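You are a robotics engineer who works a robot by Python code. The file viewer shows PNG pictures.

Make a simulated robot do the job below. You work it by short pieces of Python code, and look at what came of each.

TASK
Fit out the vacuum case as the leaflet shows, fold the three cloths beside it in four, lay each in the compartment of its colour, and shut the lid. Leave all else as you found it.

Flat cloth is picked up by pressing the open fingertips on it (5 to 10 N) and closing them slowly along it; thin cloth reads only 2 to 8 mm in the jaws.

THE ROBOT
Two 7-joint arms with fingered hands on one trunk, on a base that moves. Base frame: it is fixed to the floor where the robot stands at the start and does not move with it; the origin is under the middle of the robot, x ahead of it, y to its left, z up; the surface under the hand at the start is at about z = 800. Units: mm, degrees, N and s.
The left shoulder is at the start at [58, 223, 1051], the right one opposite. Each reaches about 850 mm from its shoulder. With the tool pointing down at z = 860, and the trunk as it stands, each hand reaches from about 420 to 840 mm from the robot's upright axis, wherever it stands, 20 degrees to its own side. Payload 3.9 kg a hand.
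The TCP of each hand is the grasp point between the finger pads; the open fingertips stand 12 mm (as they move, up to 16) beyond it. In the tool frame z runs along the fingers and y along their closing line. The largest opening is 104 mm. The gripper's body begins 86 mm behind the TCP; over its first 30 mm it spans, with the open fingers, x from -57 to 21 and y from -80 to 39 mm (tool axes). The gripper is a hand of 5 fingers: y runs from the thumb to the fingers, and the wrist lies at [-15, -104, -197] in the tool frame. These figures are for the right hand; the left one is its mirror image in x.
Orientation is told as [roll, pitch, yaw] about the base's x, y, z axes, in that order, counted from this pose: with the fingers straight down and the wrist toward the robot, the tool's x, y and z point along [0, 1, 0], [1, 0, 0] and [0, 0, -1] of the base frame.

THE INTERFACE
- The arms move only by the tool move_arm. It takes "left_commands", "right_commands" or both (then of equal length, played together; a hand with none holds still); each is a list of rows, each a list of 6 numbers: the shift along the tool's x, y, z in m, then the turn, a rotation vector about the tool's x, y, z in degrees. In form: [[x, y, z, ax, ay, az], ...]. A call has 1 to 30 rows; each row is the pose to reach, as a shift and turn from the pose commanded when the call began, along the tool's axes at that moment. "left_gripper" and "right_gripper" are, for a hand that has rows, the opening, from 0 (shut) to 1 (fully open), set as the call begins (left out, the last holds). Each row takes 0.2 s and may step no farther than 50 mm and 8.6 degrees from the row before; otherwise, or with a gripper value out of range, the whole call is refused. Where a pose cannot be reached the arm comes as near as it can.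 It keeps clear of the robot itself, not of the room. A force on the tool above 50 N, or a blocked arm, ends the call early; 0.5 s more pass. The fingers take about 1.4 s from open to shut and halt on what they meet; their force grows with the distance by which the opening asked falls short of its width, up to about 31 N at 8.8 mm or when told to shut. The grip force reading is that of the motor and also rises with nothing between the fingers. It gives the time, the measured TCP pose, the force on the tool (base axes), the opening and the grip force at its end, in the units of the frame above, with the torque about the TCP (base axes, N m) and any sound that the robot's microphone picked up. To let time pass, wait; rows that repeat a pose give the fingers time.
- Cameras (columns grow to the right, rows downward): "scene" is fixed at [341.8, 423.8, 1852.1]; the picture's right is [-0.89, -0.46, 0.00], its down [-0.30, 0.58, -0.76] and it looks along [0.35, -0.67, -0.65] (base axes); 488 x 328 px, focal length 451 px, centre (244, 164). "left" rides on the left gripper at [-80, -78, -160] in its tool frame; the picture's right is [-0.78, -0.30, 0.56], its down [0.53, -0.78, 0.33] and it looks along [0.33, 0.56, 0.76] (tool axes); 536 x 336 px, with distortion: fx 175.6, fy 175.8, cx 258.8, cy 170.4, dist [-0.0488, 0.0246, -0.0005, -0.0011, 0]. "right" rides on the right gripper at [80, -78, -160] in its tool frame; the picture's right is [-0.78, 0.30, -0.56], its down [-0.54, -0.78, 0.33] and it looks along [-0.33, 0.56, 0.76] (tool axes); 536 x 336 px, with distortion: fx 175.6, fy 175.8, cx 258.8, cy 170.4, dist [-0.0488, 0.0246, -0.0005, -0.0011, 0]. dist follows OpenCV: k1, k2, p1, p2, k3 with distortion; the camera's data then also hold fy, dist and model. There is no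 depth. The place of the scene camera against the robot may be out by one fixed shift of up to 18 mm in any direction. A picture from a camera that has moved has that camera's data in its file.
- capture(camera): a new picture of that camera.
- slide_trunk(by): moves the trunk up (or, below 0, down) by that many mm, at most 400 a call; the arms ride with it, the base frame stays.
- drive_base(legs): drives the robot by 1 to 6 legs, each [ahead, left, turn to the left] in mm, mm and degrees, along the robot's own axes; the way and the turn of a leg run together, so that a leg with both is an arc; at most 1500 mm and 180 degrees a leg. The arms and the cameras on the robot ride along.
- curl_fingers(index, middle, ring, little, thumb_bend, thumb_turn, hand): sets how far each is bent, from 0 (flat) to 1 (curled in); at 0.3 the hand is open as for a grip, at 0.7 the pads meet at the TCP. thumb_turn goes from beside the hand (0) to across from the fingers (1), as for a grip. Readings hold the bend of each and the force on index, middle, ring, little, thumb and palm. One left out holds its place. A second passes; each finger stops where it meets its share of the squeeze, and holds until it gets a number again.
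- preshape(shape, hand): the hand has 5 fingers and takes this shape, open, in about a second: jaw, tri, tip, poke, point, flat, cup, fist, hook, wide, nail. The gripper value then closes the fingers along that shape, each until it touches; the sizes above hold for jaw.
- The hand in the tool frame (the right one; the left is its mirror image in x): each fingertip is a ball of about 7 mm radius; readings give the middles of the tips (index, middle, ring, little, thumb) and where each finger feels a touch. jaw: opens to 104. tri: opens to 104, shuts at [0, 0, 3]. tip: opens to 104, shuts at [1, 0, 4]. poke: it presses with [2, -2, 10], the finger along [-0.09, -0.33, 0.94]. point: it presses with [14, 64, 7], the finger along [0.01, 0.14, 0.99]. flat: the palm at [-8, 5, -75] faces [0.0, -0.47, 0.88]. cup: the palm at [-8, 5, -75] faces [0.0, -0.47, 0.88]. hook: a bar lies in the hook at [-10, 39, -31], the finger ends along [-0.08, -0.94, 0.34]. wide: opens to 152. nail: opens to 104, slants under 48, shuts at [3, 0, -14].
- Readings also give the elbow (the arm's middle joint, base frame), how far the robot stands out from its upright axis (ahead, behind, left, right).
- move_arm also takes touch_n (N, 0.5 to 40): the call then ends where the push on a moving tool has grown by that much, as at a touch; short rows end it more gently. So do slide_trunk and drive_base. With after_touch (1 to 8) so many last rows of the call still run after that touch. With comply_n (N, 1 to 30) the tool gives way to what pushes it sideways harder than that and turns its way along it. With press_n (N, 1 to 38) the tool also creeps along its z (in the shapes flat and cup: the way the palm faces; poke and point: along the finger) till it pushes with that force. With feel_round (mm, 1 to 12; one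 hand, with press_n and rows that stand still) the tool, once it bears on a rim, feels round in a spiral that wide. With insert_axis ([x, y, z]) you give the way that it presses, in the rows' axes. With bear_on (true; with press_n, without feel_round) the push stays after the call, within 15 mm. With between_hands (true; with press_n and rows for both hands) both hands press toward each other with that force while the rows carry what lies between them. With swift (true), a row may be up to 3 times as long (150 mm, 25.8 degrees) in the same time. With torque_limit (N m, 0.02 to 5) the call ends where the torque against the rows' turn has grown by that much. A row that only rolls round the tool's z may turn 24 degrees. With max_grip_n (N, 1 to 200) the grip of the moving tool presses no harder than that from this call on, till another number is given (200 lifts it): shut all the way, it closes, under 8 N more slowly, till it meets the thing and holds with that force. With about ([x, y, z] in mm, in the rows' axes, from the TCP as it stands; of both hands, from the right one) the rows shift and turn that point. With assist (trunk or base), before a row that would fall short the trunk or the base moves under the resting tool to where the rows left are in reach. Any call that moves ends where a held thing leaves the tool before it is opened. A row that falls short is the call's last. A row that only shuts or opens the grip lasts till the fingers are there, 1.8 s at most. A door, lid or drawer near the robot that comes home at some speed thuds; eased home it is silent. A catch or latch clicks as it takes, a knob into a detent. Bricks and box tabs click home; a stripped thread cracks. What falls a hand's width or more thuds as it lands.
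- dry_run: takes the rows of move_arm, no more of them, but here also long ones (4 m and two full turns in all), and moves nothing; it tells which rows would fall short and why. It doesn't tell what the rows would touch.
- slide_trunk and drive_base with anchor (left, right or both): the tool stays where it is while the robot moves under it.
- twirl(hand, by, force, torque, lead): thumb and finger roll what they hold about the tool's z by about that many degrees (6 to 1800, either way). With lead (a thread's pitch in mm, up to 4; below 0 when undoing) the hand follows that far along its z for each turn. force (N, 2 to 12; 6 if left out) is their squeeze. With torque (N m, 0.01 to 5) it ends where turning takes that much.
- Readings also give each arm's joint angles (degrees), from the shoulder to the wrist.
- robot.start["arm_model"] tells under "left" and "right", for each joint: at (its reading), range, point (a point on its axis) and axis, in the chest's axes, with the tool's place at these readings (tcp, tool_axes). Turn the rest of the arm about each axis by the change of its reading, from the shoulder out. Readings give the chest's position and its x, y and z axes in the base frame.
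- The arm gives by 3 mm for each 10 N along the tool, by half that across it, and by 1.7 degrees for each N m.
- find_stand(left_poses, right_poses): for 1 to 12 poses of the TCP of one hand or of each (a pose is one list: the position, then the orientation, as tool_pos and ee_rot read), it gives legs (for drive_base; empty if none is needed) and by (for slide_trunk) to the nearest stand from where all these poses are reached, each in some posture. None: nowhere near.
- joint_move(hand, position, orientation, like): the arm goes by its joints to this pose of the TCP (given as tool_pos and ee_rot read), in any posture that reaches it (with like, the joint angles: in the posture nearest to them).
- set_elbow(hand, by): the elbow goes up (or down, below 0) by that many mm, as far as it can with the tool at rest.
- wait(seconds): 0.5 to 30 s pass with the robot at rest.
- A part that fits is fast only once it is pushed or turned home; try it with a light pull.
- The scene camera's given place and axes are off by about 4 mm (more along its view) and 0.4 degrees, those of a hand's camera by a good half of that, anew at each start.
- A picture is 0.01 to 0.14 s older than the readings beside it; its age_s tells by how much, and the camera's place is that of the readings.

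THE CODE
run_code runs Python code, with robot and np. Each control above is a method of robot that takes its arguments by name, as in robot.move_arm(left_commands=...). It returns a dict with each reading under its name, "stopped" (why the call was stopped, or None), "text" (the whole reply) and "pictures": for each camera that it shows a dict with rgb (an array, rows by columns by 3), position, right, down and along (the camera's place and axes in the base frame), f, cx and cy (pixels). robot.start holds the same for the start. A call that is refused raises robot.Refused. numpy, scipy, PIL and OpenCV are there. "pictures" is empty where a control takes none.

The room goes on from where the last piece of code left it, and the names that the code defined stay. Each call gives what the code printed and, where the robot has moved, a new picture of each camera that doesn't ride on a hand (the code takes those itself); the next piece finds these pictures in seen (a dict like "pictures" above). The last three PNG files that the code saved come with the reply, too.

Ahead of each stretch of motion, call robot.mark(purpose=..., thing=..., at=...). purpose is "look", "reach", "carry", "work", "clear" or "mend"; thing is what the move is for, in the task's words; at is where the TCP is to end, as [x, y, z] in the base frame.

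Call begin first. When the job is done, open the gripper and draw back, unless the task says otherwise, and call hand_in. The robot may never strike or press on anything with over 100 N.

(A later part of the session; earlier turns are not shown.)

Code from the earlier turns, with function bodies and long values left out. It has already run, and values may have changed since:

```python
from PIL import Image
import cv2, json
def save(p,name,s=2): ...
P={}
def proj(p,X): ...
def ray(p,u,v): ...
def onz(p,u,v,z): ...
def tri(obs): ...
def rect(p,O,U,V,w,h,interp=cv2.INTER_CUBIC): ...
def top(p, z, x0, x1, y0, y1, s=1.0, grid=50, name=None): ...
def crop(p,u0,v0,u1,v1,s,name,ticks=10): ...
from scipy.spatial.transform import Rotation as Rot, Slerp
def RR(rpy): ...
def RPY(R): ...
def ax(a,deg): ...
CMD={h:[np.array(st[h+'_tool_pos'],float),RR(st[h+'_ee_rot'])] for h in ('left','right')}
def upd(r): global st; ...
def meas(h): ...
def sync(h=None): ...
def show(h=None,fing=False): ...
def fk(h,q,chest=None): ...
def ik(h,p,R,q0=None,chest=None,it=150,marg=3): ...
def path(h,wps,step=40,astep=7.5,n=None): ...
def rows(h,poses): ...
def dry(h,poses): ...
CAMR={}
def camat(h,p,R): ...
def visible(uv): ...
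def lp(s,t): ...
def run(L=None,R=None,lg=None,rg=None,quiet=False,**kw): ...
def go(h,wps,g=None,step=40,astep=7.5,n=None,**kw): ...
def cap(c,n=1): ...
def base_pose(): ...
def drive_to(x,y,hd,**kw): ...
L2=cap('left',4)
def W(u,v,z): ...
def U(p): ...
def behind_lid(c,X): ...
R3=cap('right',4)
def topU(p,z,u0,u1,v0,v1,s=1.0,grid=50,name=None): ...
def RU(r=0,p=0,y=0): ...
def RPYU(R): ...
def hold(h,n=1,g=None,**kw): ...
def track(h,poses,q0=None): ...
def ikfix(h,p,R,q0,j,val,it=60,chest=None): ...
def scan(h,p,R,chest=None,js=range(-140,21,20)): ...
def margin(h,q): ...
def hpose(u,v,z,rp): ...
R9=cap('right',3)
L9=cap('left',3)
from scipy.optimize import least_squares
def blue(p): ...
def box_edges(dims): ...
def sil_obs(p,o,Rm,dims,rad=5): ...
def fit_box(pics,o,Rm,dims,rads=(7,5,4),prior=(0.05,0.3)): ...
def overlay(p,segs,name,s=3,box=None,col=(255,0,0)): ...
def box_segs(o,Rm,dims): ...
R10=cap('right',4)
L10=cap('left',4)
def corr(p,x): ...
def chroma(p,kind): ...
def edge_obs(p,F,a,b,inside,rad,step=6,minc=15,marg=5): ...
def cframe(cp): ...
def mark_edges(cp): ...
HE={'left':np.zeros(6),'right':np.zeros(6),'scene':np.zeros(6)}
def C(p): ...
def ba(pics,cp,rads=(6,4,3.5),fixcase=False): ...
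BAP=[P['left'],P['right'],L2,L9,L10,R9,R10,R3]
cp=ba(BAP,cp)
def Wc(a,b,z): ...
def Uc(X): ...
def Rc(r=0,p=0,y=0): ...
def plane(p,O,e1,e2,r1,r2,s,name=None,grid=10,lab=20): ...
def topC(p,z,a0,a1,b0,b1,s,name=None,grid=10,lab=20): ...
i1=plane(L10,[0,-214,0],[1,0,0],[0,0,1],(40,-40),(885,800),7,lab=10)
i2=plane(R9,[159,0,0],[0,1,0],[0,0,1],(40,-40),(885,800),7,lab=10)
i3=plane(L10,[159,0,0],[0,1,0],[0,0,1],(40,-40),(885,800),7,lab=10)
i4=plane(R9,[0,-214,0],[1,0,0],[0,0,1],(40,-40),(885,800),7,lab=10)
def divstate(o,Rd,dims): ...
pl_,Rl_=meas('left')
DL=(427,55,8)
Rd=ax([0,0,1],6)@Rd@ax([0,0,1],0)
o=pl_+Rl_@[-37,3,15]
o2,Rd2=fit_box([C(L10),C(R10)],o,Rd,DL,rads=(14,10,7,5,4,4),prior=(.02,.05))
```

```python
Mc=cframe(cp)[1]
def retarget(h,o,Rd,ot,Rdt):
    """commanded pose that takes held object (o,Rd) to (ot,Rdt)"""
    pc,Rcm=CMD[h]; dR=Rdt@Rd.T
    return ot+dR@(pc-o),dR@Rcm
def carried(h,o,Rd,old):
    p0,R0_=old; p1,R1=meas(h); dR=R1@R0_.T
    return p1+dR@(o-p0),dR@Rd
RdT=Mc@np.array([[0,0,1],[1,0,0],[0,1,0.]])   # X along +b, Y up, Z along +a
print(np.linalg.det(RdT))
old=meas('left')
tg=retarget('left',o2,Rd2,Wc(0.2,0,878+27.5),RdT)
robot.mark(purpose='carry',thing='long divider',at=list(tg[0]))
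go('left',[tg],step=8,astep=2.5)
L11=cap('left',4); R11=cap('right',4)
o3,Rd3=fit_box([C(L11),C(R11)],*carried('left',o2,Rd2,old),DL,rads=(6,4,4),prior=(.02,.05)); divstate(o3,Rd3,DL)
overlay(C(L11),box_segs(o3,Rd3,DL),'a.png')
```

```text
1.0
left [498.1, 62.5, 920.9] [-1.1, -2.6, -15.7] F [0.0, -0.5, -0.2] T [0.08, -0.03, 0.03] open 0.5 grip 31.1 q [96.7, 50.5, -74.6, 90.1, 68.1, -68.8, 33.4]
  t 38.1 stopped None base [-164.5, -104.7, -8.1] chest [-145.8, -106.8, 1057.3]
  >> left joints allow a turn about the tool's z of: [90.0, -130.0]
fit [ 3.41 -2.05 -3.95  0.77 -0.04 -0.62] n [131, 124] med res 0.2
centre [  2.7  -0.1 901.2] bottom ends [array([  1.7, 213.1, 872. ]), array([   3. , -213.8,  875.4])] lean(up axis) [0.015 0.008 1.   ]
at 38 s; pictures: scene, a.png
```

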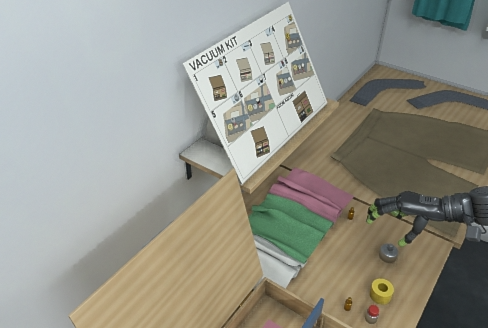

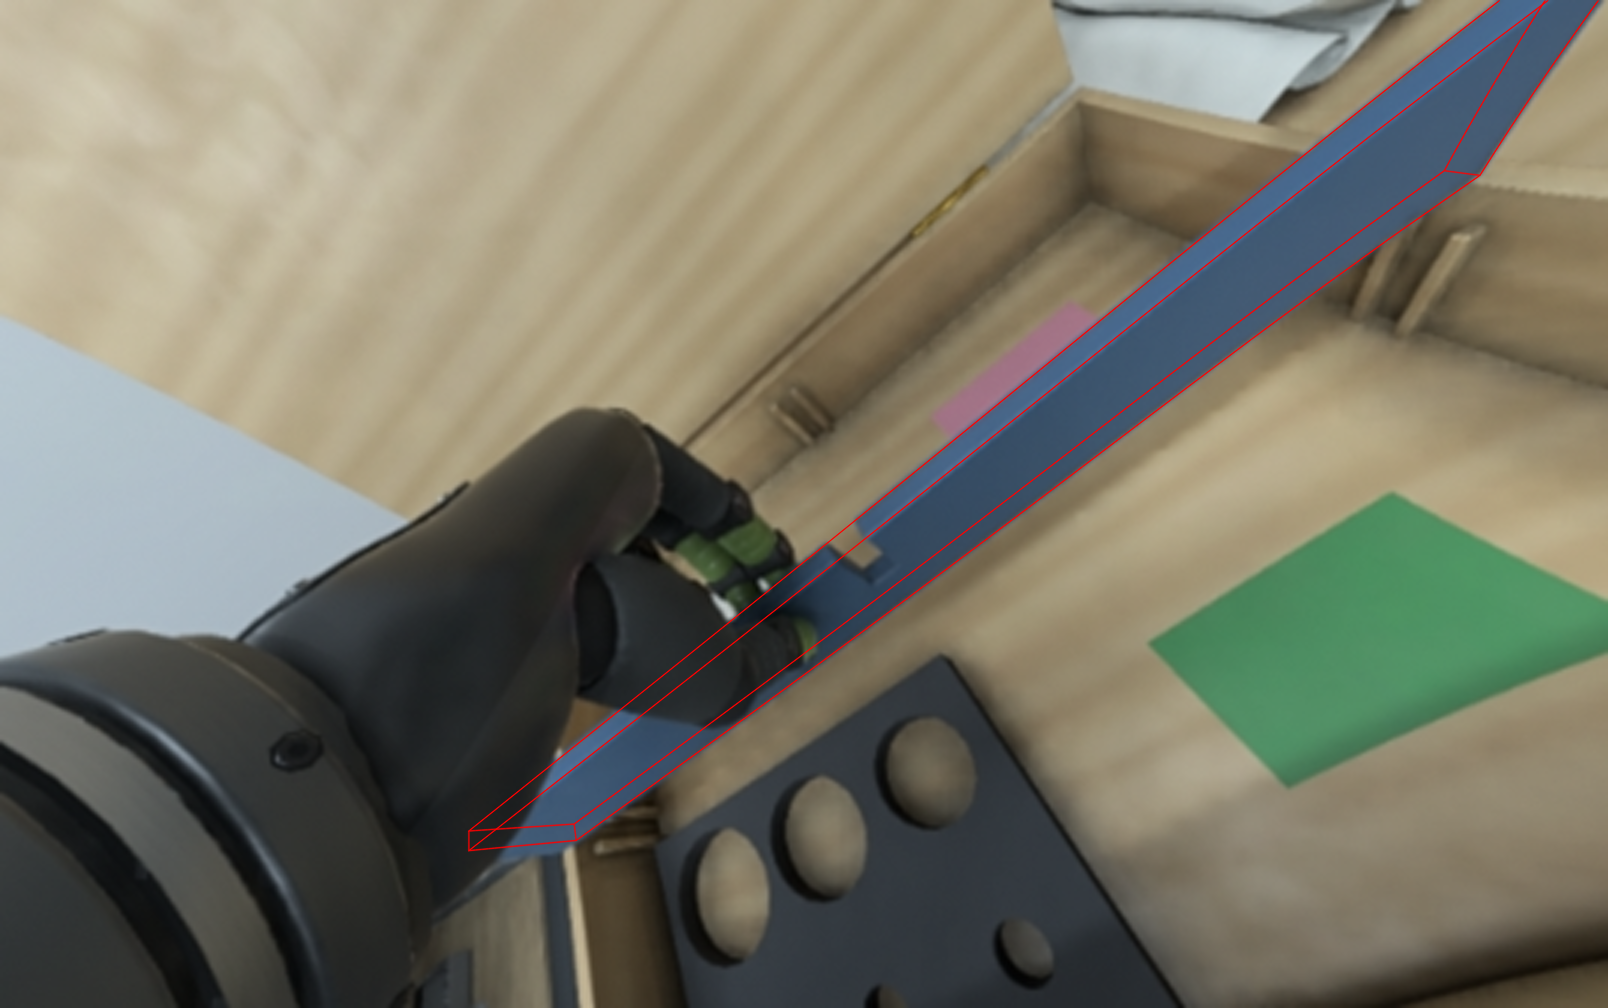

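```python
BAP+= [L11,R11]; cp=ba(BAP,cp,rads=(4,3.5)); Mc=cframe(cp)[1]
oc,Rcar=carried('left',o2,Rd2,old); divstate(oc,Rcar,DL)
a=overlay(C(R11),box_segs(o3,Rd3,DL),None,s=7,box=(0,80,170,200)); b=overlay(C(R11),box_segs(oc,Rcar,DL),None,s=7,box=(0,80,170,200))
Image.fromarray(np.vstack([a,b])).save('a.png')
overlay(C(L11),box_segs(oc,Rcar,DL),'b.png')
print(np.abs(L11['rgb'][50:70,470:480].astype(int)-L10['rgb'][50:70,470:480]).mean())
for p in (L10,L11): 
    t,Rm=p['tool']; print(Rm.T@(p['position']-t), np.degrees(Rot.from_matrix(Rm.T@np.array([p['right'],p['down'],p['along']]).T@CAMR['left'].T).as_rotvec()).round(2))
```

```text
cp [482.49  96.91   0.42 807.95  82.2  109.77  30.02  50.06] sd [1.07 1.67 0.14 1.18 0.17 0.22 0.07 0.11]
HE [ 1.49 -1.03  5.96 -0.48  0.28 -0.07] [ 2.16  1.22 -4.35  0.2  -0.03  0.1 ] sd [1.47 1.51 1.27 0.13 0.11 0.13 1.66 1.51 1.41 0.11 0.15 0.11]
rms px 0.21 n 863
   left [-0.12 -0.12  0.51  0.03 -0.14 -0.03]
   right [-0.18 -0.02  0.23 -0.07  0.03 -0.06]
   left [-0.19 -0.26  0.23  0.09 -0.01 -0.04]
   left [ 0.27  0.05 -0.46 -0.01  0.06  0.02]
   left [ 0.08  0.17 -0.1  -0.22  0.09  0.01]
   right [-0.04  0.21 -0.06 -0.05 -0.    0.  ]
   right [-0.47 -0.6   0.99  0.08 -0.07 -0.01]
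   right [-0.    0.29 -0.18 -0.06 -0.03 -0.05]
   left [ 0.05  0.1  -0.    0.01  0.01  0.03]
   right [ 1.    0.14 -1.33  0.16  0.07  0.17]
centre [ -1.7   0.2 905.2] bottom ends [array([ -2.5, 213.8, 878.3]), array([  -0.9, -213.2,  877. ])] lean(up axis) [ 0.001 -0.003  1.   ]
2.31
[ -79.4496125   -79.34502246 -160.37763711] [-0.23 -0.16  0.06]
[ -80.57913191  -78.03519766 -160.78971182] [ 0.03 -0.15  0.01]
at 38 s; pictures: a.png, b.png
```

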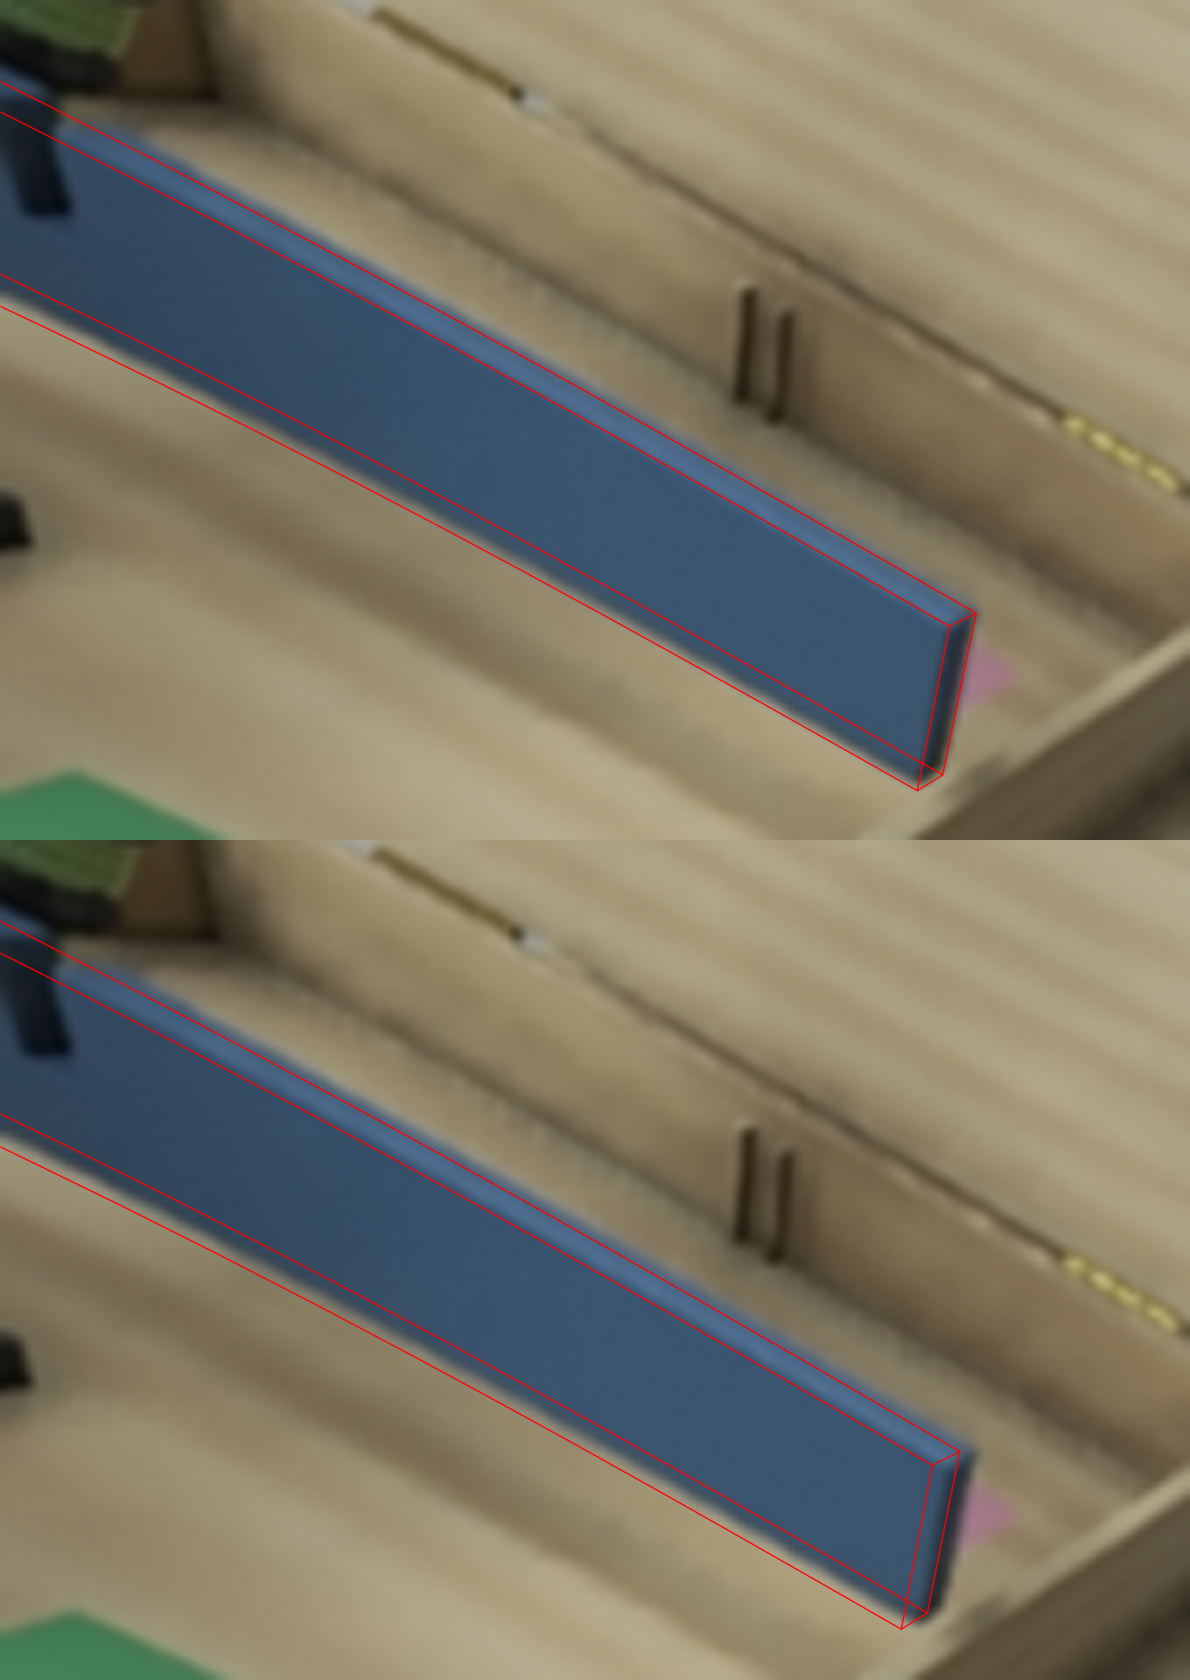

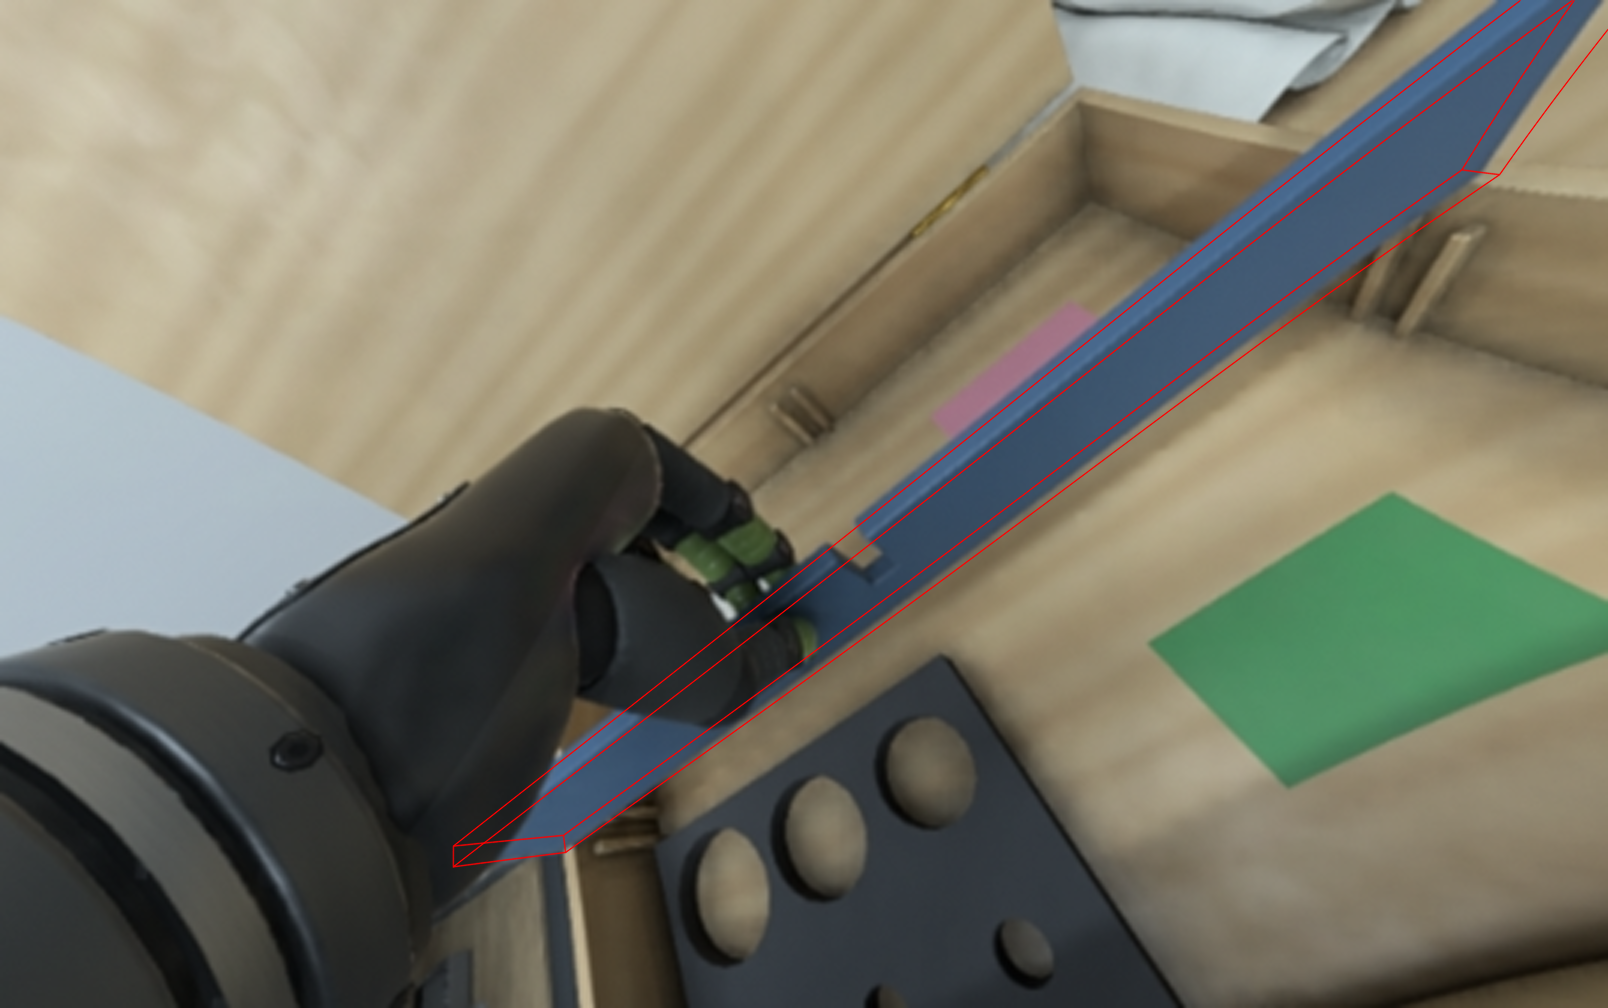

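```python
for pics in ([L11,R11],[L11]):
    o3,Rd3=fit_box([C(p) for p in pics],oc,Rcar,DL,rads=(8,6,4,4),prior=(.02,.05)); divstate(o3,Rd3,DL)
def guide_segs():
    S=[]
    for sb in(1,-1):
        for a0,a1 in((6,10),(-10,-6)):
            K=[(a0,sb*215),(a0,sb*209),(a1,sb*209),(a1,sb*215)]
            S+=[(Wc(*K[i],858),Wc(*K[i+1],858)) for i in range(3)]+[(Wc(*K[i],858),Wc(*K[i],808)) for i in(1,2)]
            K=[(sb*160,a0),(sb*154,a0),(sb*154,a1),(sb*160,a1)]
            S+=[(Wc(*K[i],858),Wc(*K[i+1],858)) for i in range(3)]+[(Wc(*K[i],858),Wc(*K[i],808)) for i in(1,2)]
    K=[(160,215),(160,-215),(-160,-215),(-160,215)]
    S+=[(Wc(*K[i],872),Wc(*K[(i+1)%4],872)) for i in range(4)]
    return S
a=overlay(C(L11),guide_segs(),None,s=8,box=(430,30,536,120)); b=overlay(C(L11),guide_segs(),None,s=8,box=(150,240,256,330))
Image.fromarray(np.vstack([a,b])).save('a.png')
```

```text
fit [ 1.81 -0.68  1.32 -0.2   0.58  0.56] n [130, 121] med res 0.09
centre [  0.2  -0.2 906.5] bottom ends [array([ -2.7, 213.6, 881.7]), array([   3.2, -213.3,  876.3])] lean(up axis) [-0.002 -0.013  1.   ]
fit [ 1.94  1.93  1.57 -0.31  0.31  0.  ] n [129] med res 0.04
centre [ -0.    2.4 906.7] bottom ends [array([ -1.9, 216. , 879.9]), array([   2. , -211. ,  878.6])] lean(up axis) [-0.004 -0.003  1.   ]
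at 38 s; pictures: a.png
```

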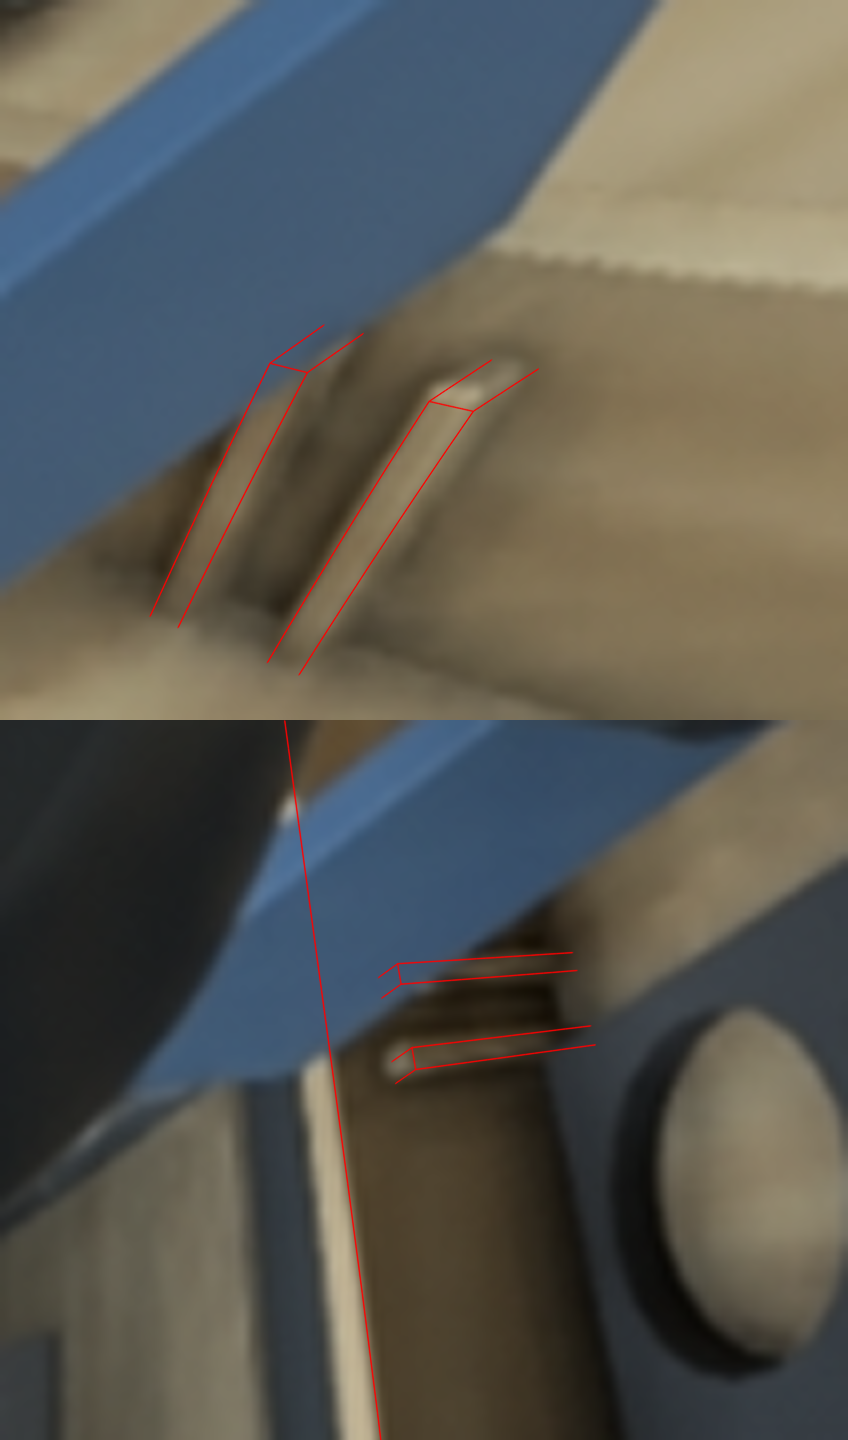

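```python
oa,Ra=fit_box([C(L11),C(R11)],oc,Rcar,DL,rads=(6,4),prior=(.02,.05))
om=oa*.65+o3*.35; Rm_=Rot.from_matrix([Ra,Rd3]).mean(weights=[.65,.35]).as_matrix()
old=meas('left')
t1=retarget('left',om,Rm_,Wc(0,0,876+27.5),RdT)
t2=(t1[0]+[0,0,-13],t1[1])
robot.mark(purpose='carry',thing='long divider',at=list(t2[0]))
go('left',[t1,t2],step=3,astep=.4,touch_n=2.5)
L12=cap('left',4); R12=cap('right',4)
BAP+= [L12,R12]; cp=ba(BAP,cp,rads=(3.5,)); Mc=cframe(cp)[1]
for pics in ([L12],[L12,R12]):
    o4,Rd4=fit_box([C(p) for p in pics],*carried('left',om,Rm_,old),DL,rads=(6,4,4),prior=(.02,.05)); divstate(o4,Rd4,DL)
a=overlay(C(L12),guide_segs(),None,s=8,box=(430,10,536,100)); b=overlay(C(L12),guide_segs(),None,s=8,box=(150,240,256,330))
Image.fromarray(np.hstack([b,a])).save('a.png')
```

```text
fit [ 1.78 -0.69  1.37 -0.21  0.59  0.57] n [130, 122] med res 0.09
left [498.4, 61.4, 908.7] [-2.0, -2.5, -16.1] F [0.7, 0.5, 0.3] T [-0.03, 0.02, -0.02] open 0.6 grip 30.6 q [95.0, 50.7, -74.4, 90.0, 68.0, -67.0, 33.1]
  t 40.5 stopped stopped in row 8 (left hand): the force on the tool changed by as much as was asked; the commanded pose now lies on the row's line, as far along as the tool got base [-164.5, -104.7, -8.1] chest [-146.2, -107.1, 1057.3]
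  >> left joints allow a turn about the tool's z of: [100.0, -130.0] | stopped in row 8 (left hand): the force on the tool changed by as much as was asked; the commanded pose now lies on the row's line, as far along as the tool got
cp [482.25  95.02   0.34 808.14  82.28 109.84  30.04  50.08] sd [1.05 1.75 0.14 1.19 0.16 0.21 0.07 0.11]
HE [ 2.74 -1.91  4.68 -0.44  0.31 -0.02] [ 4.4   2.31 -2.72  0.07 -0.19  0.25] sd [1.52 1.53 1.25 0.12 0.1  0.13 1.78 1.56 1.39 0.11 0.16 0.11]
rms px 0.25 n 1005
   left [-0.15 -0.11  0.55  0.03 -0.15 -0.02]
   right [ 0.26 -0.07 -0.04 -0.06  0.06 -0.13]
   left [-0.24 -0.23  0.23  0.08 -0.02 -0.03]
   left [ 0.32  0.15 -0.42 -0.03  0.08  0.03]
   left [ 0.12  0.22  0.02 -0.22  0.08  0.02]
   right [ 0.26  0.25 -0.26 -0.03  0.03 -0.02]
   right [-0.3  -0.42  0.35  0.11 -0.07 -0.03]
   right [-0.    0.21 -0.13 -0.04 -0.02 -0.03]
   left [ 0.09  0.01  0.27  0.02 -0.01  0.03]
   right [ 1.47  0.26 -2.46  0.19  0.08  0.15]
   left [-0.   -0.15 -0.5   0.01  0.04 -0.02]
   right [-1.6  -0.12  2.29 -0.11 -0.12  0.11]
fit [-0.19 -2.02 -0.86 -0.12 -0.36 -1.66] n [128] med res 0.04
centre [  0.5  -0.7 894.1] bottom ends [array([  0.7, 211.8, 859.2]), array([   0.5, -215. ,  874. ])] lean(up axis) [-0.001  0.035  0.999]
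fit [ 1.46 -3.11 -4.22  0.53 -0.65 -2.  ] n [134, 126] med res 0.24
centre [  2.3  -1.5 890.7] bottom ends [array([  3.2, 210.7, 854.5]), array([   0.9, -216. ,  872. ])] lean(up axis) [0.01  0.041 0.999]
at 40 s; pictures: scene, a.png
```

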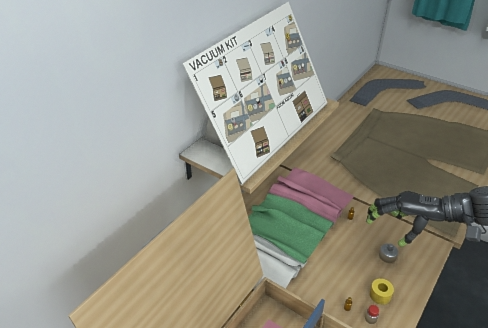

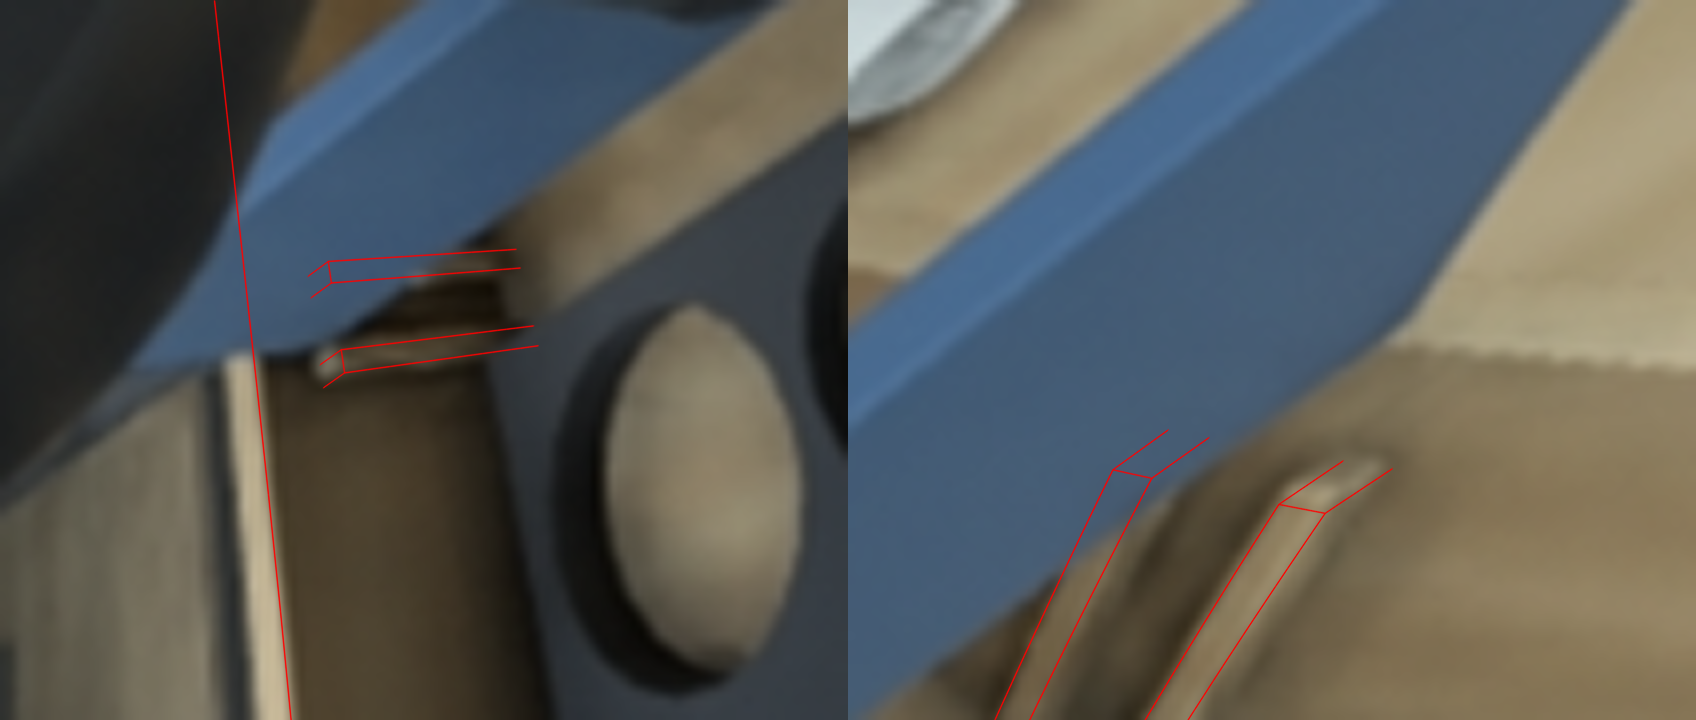

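```python
BAP=[p for p in BAP if p is not R11 and p is not R12]; cp=ba(BAP,cp,rads=(3.5,)); Mc=cframe(cp)[1]
o4,Rd4=fit_box([C(L12)],*carried('left',om,Rm_,old),DL,rads=(6,4,4),prior=(.02,.05)); divstate(o4,Rd4,DL)
old=meas('left')
robot.mark(purpose='carry',thing='long divider',at=list(CMD['left'][0]+Mc@[0,2.5,1.5]))
go('left',[(CMD['left'][0]+Mc@[0,2.6,1.5],None)],step=1.5)
def locate(p,rads=(4,3.5),prior=(.7,.12)):
    """refine one picture's pose on the marks"""
    p['dx']=np.zeros(6)
    for rad in rads:
        pc=C(p); Fs={k:chroma(p,k) for k in('white','pink','green')}; O=[]
        for k,a,b,c in mark_edges(cp):
            for s,uv,n in edge_obs(pc,Fs[k],a,b,c,rad): O.append((a+(b-a)*s,uv,n))
        if len(O)<8: print('few marks'); return p
        X,uv,n=[np.array(x) for x in zip(*O)]; p0=corr(p,HE[p['cam']])
        s=least_squares(lambda x: np.r_[((proj(corr(p0,x),X)-uv)*n).sum(1)/.4,x/np.repeat(prior,3)],p['dx'],loss='soft_l1',f_scale=2); p['dx']=s.x
    print('locate',p['cam'],len(O),s.x.round(2)); return p
L13=locate(cap('left',4))
o5,Rd5=fit_box([C(L13)],*carried('left',o4,Rd4,old),DL,rads=(10,6,4,4),prior=(.02,.05)); divstate(o5,Rd5,DL)
a=overlay(C(L13),guide_segs(),None,s=8,box=(430,10,536,100)); b=overlay(C(L13),guide_segs(),None,s=8,box=(150,240,256,330))
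Image.fromarray(np.hstack([b,a])).save('a.png')
```

```text
cp [481.91  95.65   0.4  808.14  82.32 109.75  29.98  50.05] sd [1.04 1.69 0.14 1.16 0.17 0.21 0.07 0.11]
HE [ 2.77 -0.88  4.63 -0.41  0.25 -0.09] [ 3.04  0.65 -3.7   0.02 -0.08  0.01] sd [1.48 1.47 1.23 0.12 0.1  0.13 1.69 1.55 1.4  0.12 0.15 0.12]
rms px 0.18 n 875
   left [-0.07 -0.06  0.62  0.01 -0.14 -0.02]
   right [ 0.04 -0.15  0.02 -0.05  0.04 -0.03]
   left [-0.21 -0.18  0.24  0.08 -0.01 -0.01]
   left [ 0.3   0.11 -0.39 -0.02  0.07  0.02]
   left [ 0.08  0.25  0.03 -0.19  0.07  0.01]
   right [ 0.12  0.24 -0.12 -0.03  0.03 -0.  ]
   right [-0.01 -0.2   0.06  0.14 -0.06  0.05]
   right [-0.    0.15 -0.09 -0.03 -0.01 -0.02]
   left [ 0.08  0.01  0.25  0.02 -0.01  0.01]
   left [-0.04 -0.17 -0.61  0.01  0.03 -0.03]
fit [-0.66 -1.04 -0.98 -0.24 -0.32 -1.73] n [128] med res 0.04
centre [  0.3  -0.4 894. ] bottom ends [array([  0.5, 212. , 858.8]), array([   0.2, -214.7,  874.2])] lean(up axis) [-0.003  0.036  0.999]
left [499.1, 64.8, 909.3] [-1.9, -2.6, -16.2] F [-0.5, 0.3, -0.3] T [0.03, -0.03, -0.01] open 0.5 grip 31.1 q [95.0, 50.9, -74.3, 89.8, 68.2, -67.1, 32.6]
  t 41.4 stopped None base [-164.5, -104.7, -8.1] chest [-145.9, -107.1, 1057.3]
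  >> left joints allow a turn about the tool's z of: [90.0, -130.0]
locate left 71 [-0.12 -0.54 -1.17  0.06  0.03 -0.01]
fit [-0.08 -0.71  0.48  0.32  0.24  1.17] n [126] med res 0.04
centre [  0.5   2.4 895. ] bottom ends [array([  0.1, 215.5, 864.5]), array([   0.9, -211.5,  870.5])] lean(up axis) [0.    0.014 1.   ]
at 41 s; pictures: scene, a.png
```

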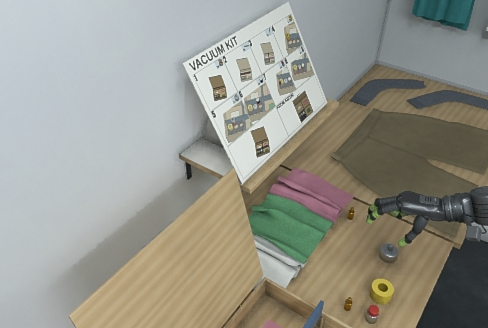

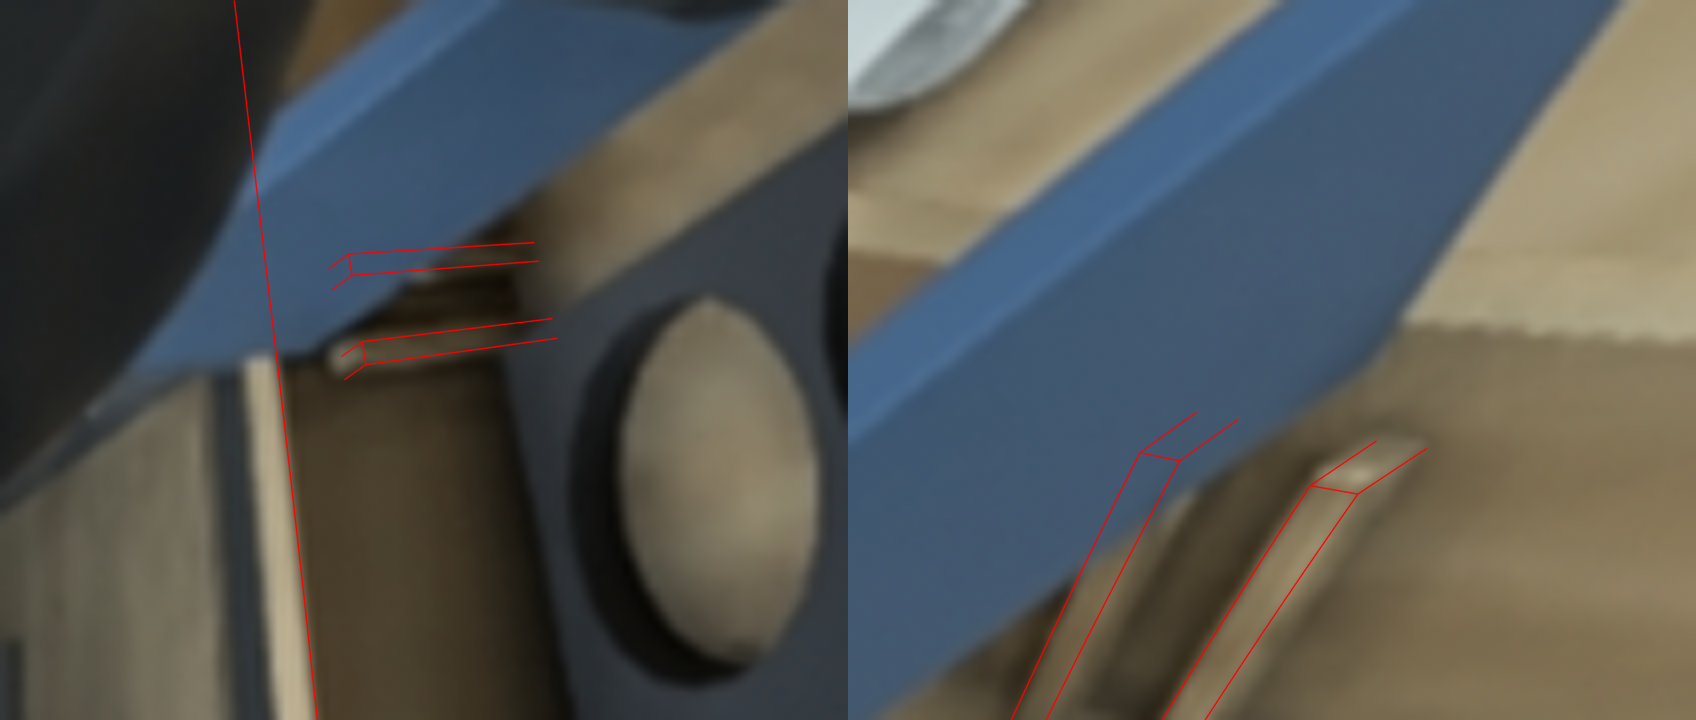

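```python
old=meas('left')
t1=retarget('left',o5,Rd5,Wc(0,1.2,864+27.5),RdT)
t2=(t1[0]+[0,0,-59],t1[1])
robot.mark(purpose='carry',thing='long divider',at=list(t2[0]))
go('left',[t1,t2],step=4,astep=.5,touch_n=4)
L14=locate(cap('left',4))
o6,Rd6=fit_box([C(L14)],*carried('left',o5,Rd5,old),DL,rads=(10,6,4,4),prior=(.02,.05)); divstate(o6,Rd6,DL)
save(L14,'a.png',3)
```

```text
left [498.3, 62.2, 903.8] [-1.2, -2.5, -16.7] F [0.5, -1.2, 1.1] T [-0.01, 0.0, -0.04] open 0.4 grip 31.1 q [94.3, 50.8, -74.4, 90.2, 67.4, -66.8, 32.4]
  t 43.0 stopped stopped in row 6 (left hand): the force on the tool changed by as much as was asked; the commanded pose now lies on the row's line, as far along as the tool got base [-164.5, -104.7, -8.1] chest [-146.3, -107.3, 1057.3]
  >> left joints allow a turn about the tool's z of: [90.0, -130.0] | stopped in row 6 (left hand): the force on the tool changed by as much as was asked; the commanded pose now lies on the row's line, as far along as the tool got
locate left 75 [ 0.2  -0.54 -0.05  0.09  0.   -0.05]
fit [-0.83  2.64  0.05 -2.89 -1.8  -0.23] n [111] med res 0.06
centre [ -1.4   2.4 889.1] bottom ends [array([  8. , 215.6, 860.6]), array([  -8.1, -211.1,  862.7])] lean(up axis) [-0.05   0.007  0.999]
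at 43 s; pictures: scene, a.png
```

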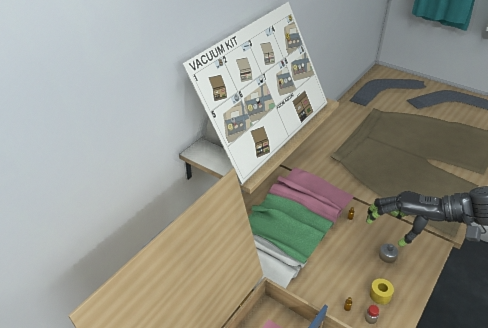

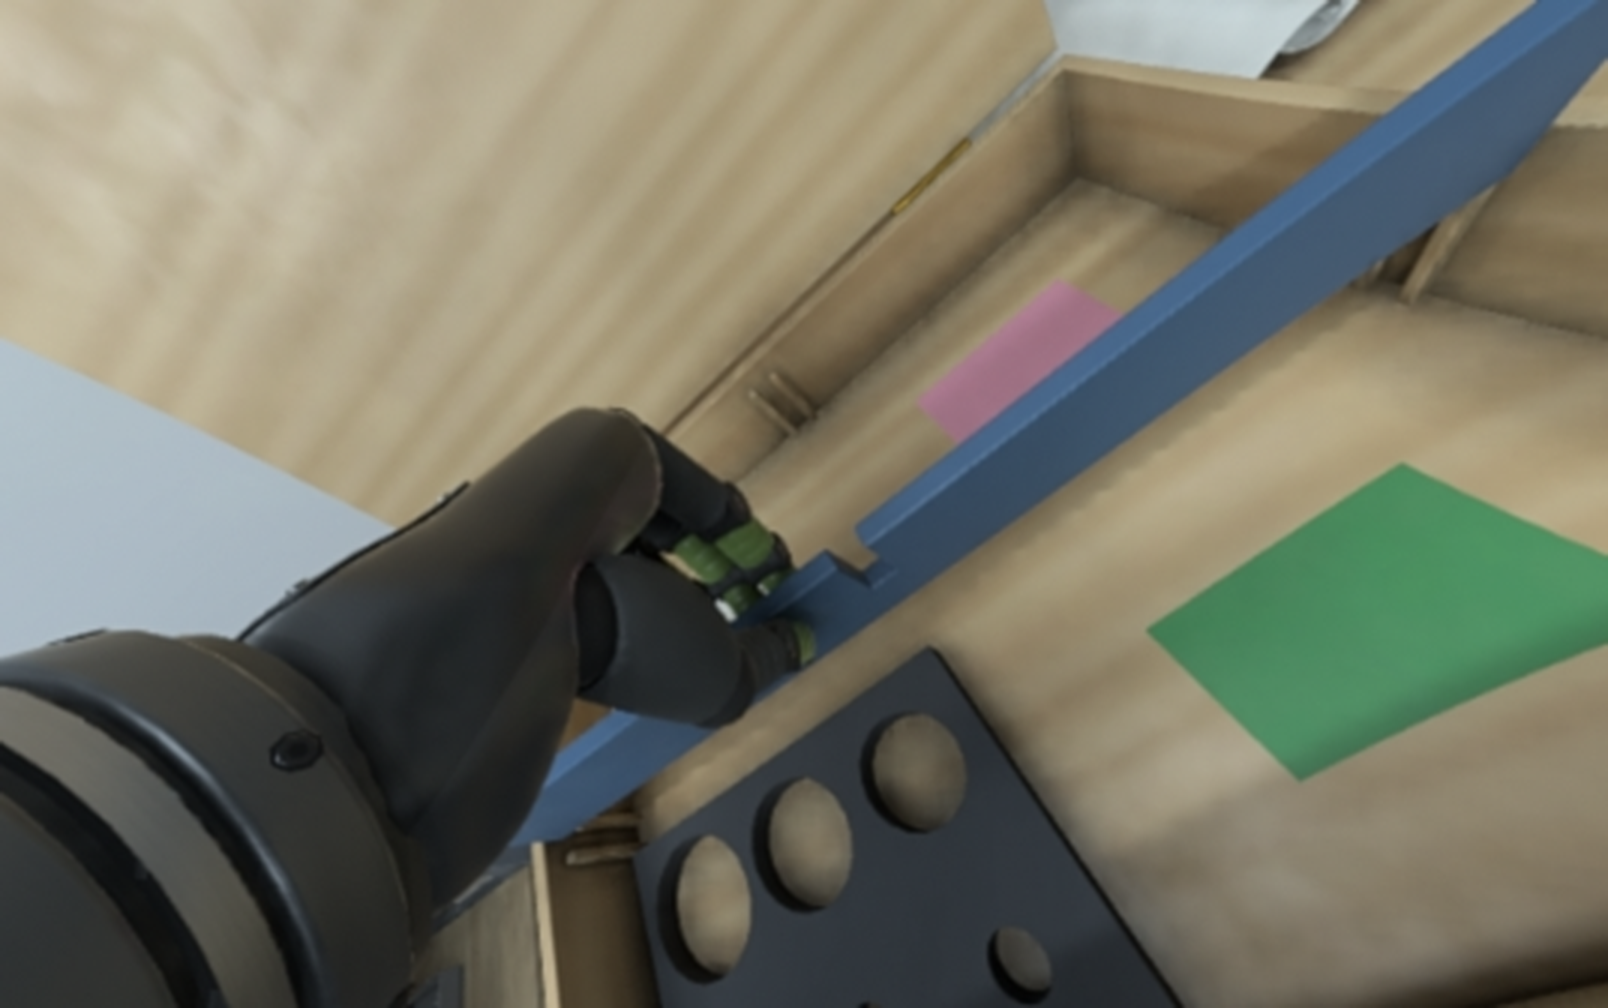

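```python
show('left',True)
old=meas('left')
robot.mark(purpose='mend',thing='long divider',at=list(CMD['left'][0]+[0,0,4]))
go('left',[(CMD['left'][0]+[0,0,4],ax([0,0,1],1.2)@CMD['left'][1])],step=2)
def look_div(o,Rd,old,dims,h='left',rads=(10,6,4,4)):
    p=locate(cap(h,4))
    o,Rd=fit_box([C(p)],*carried(h,o,Rd,old),dims,rads=rads,prior=(.02,.05)); divstate(o,Rd,dims)
    return p,o,Rd
L15,o7,Rd7=look_div(o6,Rd6,old,DL)
show('left',True)
a=overlay(C(L15),guide_segs(),None,s=8,box=(430,10,536,100)); b=overlay(C(L15),guide_segs(),None,s=8,box=(150,240,256,330))
Image.fromarray(np.hstack([b,a])).save('a.png')
```

```text
left [498.3, 62.2, 903.8] [-1.2, -2.5, -16.7] F [0.5, -1.2, 1.1] T [-0.01, 0.0, -0.04] open 0.4 grip 31.1 q [94.3, 50.8, -74.4, 90.2, 67.4, -66.8, 32.4]
   tips [[-4.9, 7.1, 4.0], [10.2, 5.3, 4.2], [27.0, 3.0, 0.2], [41.7, 1.9, -13.1], [0.5, -12.3, 2.2]] ff [18.3, 6.9, 4.0, 1.5, 30.6, 0.0] bend [0.7, 0.7, 0.71, 0.72, 0.67, 1.0]
  t 43.0 stopped stopped in row 6 (left hand): the force on the tool changed by as much as was asked; the commanded pose now lies on the row's line, as far along as the tool got base [-164.5, -104.7, -8.1] chest [-146.3, -107.3, 1057.3]
left [497.5, 63.9, 906.9] [-1.2, -2.5, -15.1] F [0.2, -0.7, 0.5] T [0.01, -0.04, -0.03] open 0.4 grip 30.8 q [94.7, 50.6, -74.3, 90.5, 66.6, -67.9, 34.3]
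  t 43.9 stopped None base [-164.5, -104.7, -8.1] chest [-145.9, -107.2, 1057.3]
  >> left joints allow a turn about the tool's z of: [100.0, -130.0]
locate left 73 [ 0.42  0.15 -0.9   0.01  0.1  -0.08]
fit [ 0.57 -1.56 -0.98 -1.28 -0.65 -0.37] n [109] med res 0.05
centre [ -0.7   2.4 891.2] bottom ends [array([  5.9, 215.5, 861.5]), array([  -3.3, -211.4,  866.1])] lean(up axis) [-0.072  0.012  0.997]
left [497.5, 63.9, 906.9] [-1.2, -2.5, -15.1] F [0.2, -0.7, 0.5] T [0.01, -0.04, -0.03] open 0.4 grip 30.8 q [94.7, 50.6, -74.3, 90.5, 66.6, -67.9, 34.3]
   tips [[-5.1, 5.9, 2.7], [10.2, 5.5, 3.3], [27.0, 3.0, 0.2], [41.7, 1.9, -13.1], [0.5, -12.3, 2.2]] ff [16.7, 7.5, 3.9, 1.4, 29.4, 0.0] bend [0.7, 0.71, 0.71, 0.72, 0.67, 1.0]
  t 43.9 stopped None base [-164.5, -104.7, -8.1] chest [-145.9, -107.2, 1057.3]
at 44 s; pictures: scene, a.png
```

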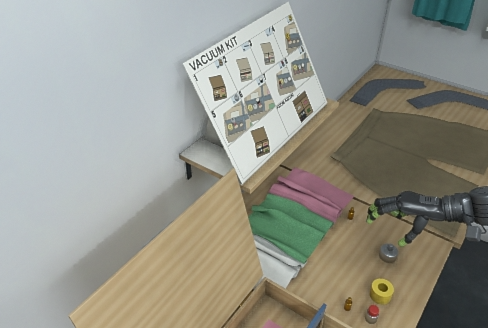

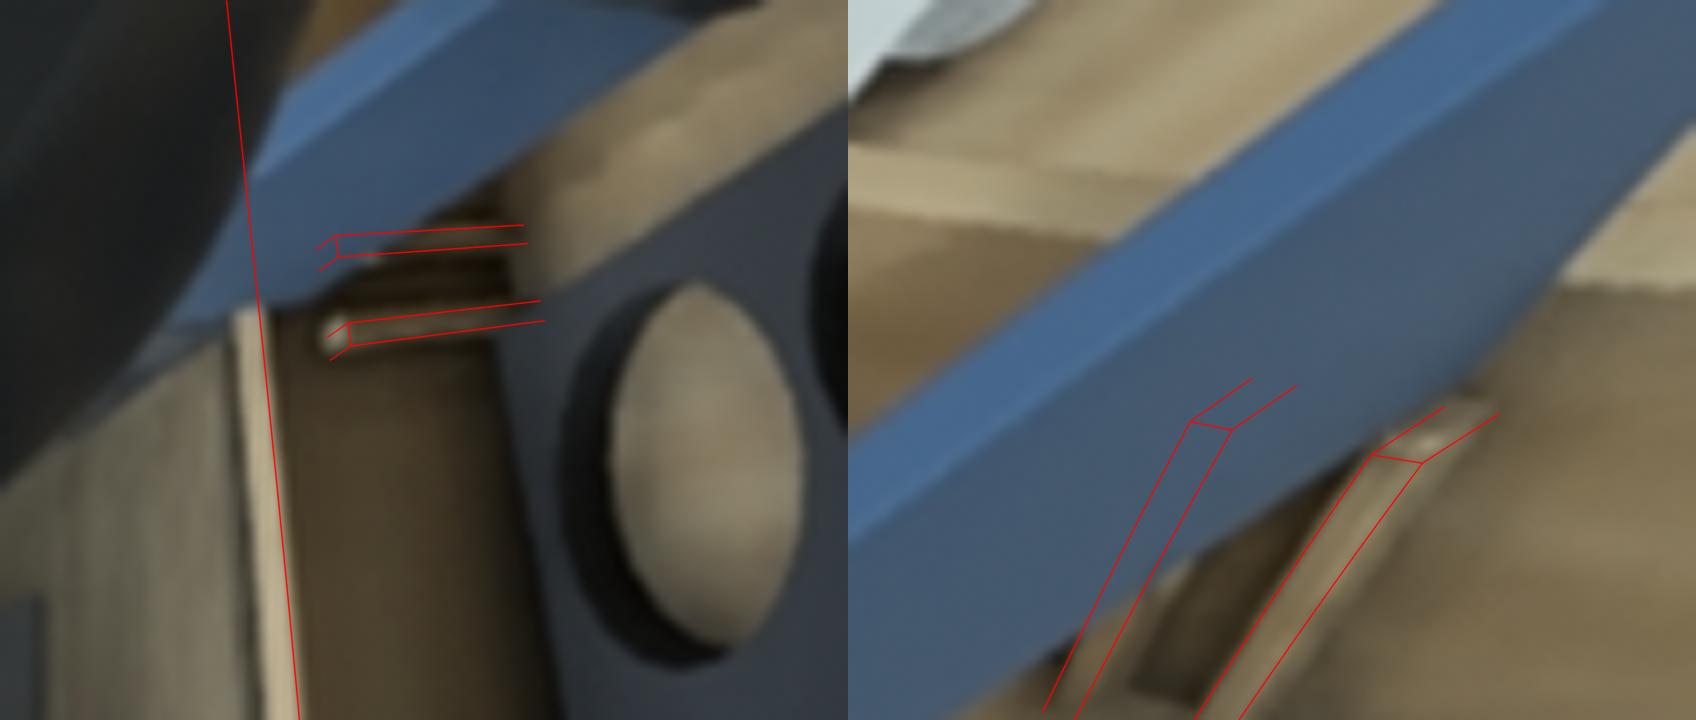

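```python
old=meas('left')
t1=retarget('left',o7,Rd7,Wc(0,1.6,863.5+27.5),RdT)
robot.mark(purpose='mend',thing='long divider',at=list(t1[0]))
go('left',[t1],step=2,astep=1.2)
L16,o8,Rd8=look_div(o7,Rd7,old,DL)
show('left',True)
```

```text
left [499.1, 62.0, 906.0] [-0.8, 1.6, -14.0] F [-1.0, -0.6, 0.5] T [0.02, 0.02, -0.01] open 0.3 grip 30.7 q [96.0, 48.0, -74.7, 86.7, 68.5, -71.9, 33.4]
  t 45.0 stopped None base [-164.5, -104.7, -8.1] chest [-145.8, -107.1, 1057.3]
  >> left joints allow a turn about the tool's z of: [90.0, -120.0]
locate left 78 [-0.28 -0.15  0.01  0.15  0.03  0.  ]
fit [-0.59  0.48 -0.1   0.07  0.35  0.72] n [114] med res 0.05
centre [  0.1   1.3 889.8] bottom ends [array([ -0.7, 215.3, 865.9]), array([   0.9, -211.7,  858.8])] lean(up axis) [-0.001 -0.016  1.   ]
left [499.1, 62.0, 906.0] [-0.8, 1.6, -14.0] F [-1.0, -0.6, 0.5] T [0.02, 0.02, -0.01] open 0.3 grip 30.7 q [96.0, 48.0, -74.7, 86.7, 68.5, -71.9, 33.4]
   tips [[-5.3, 6.0, 3.4], [10.2, 5.5, 3.3], [27.0, 3.0, 0.2], [41.7, 1.9, -13.1], [0.5, -12.3, 2.2]] ff [16.6, 7.4, 3.9, 1.5, 29.6, 0.1] bend [0.7, 0.71, 0.71, 0.72, 0.67, 1.0]
  t 45.0 stopped None base [-164.5, -104.7, -8.1] chest [-145.8, -107.1, 1057.3]
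at 45 s; pictures: scene
```

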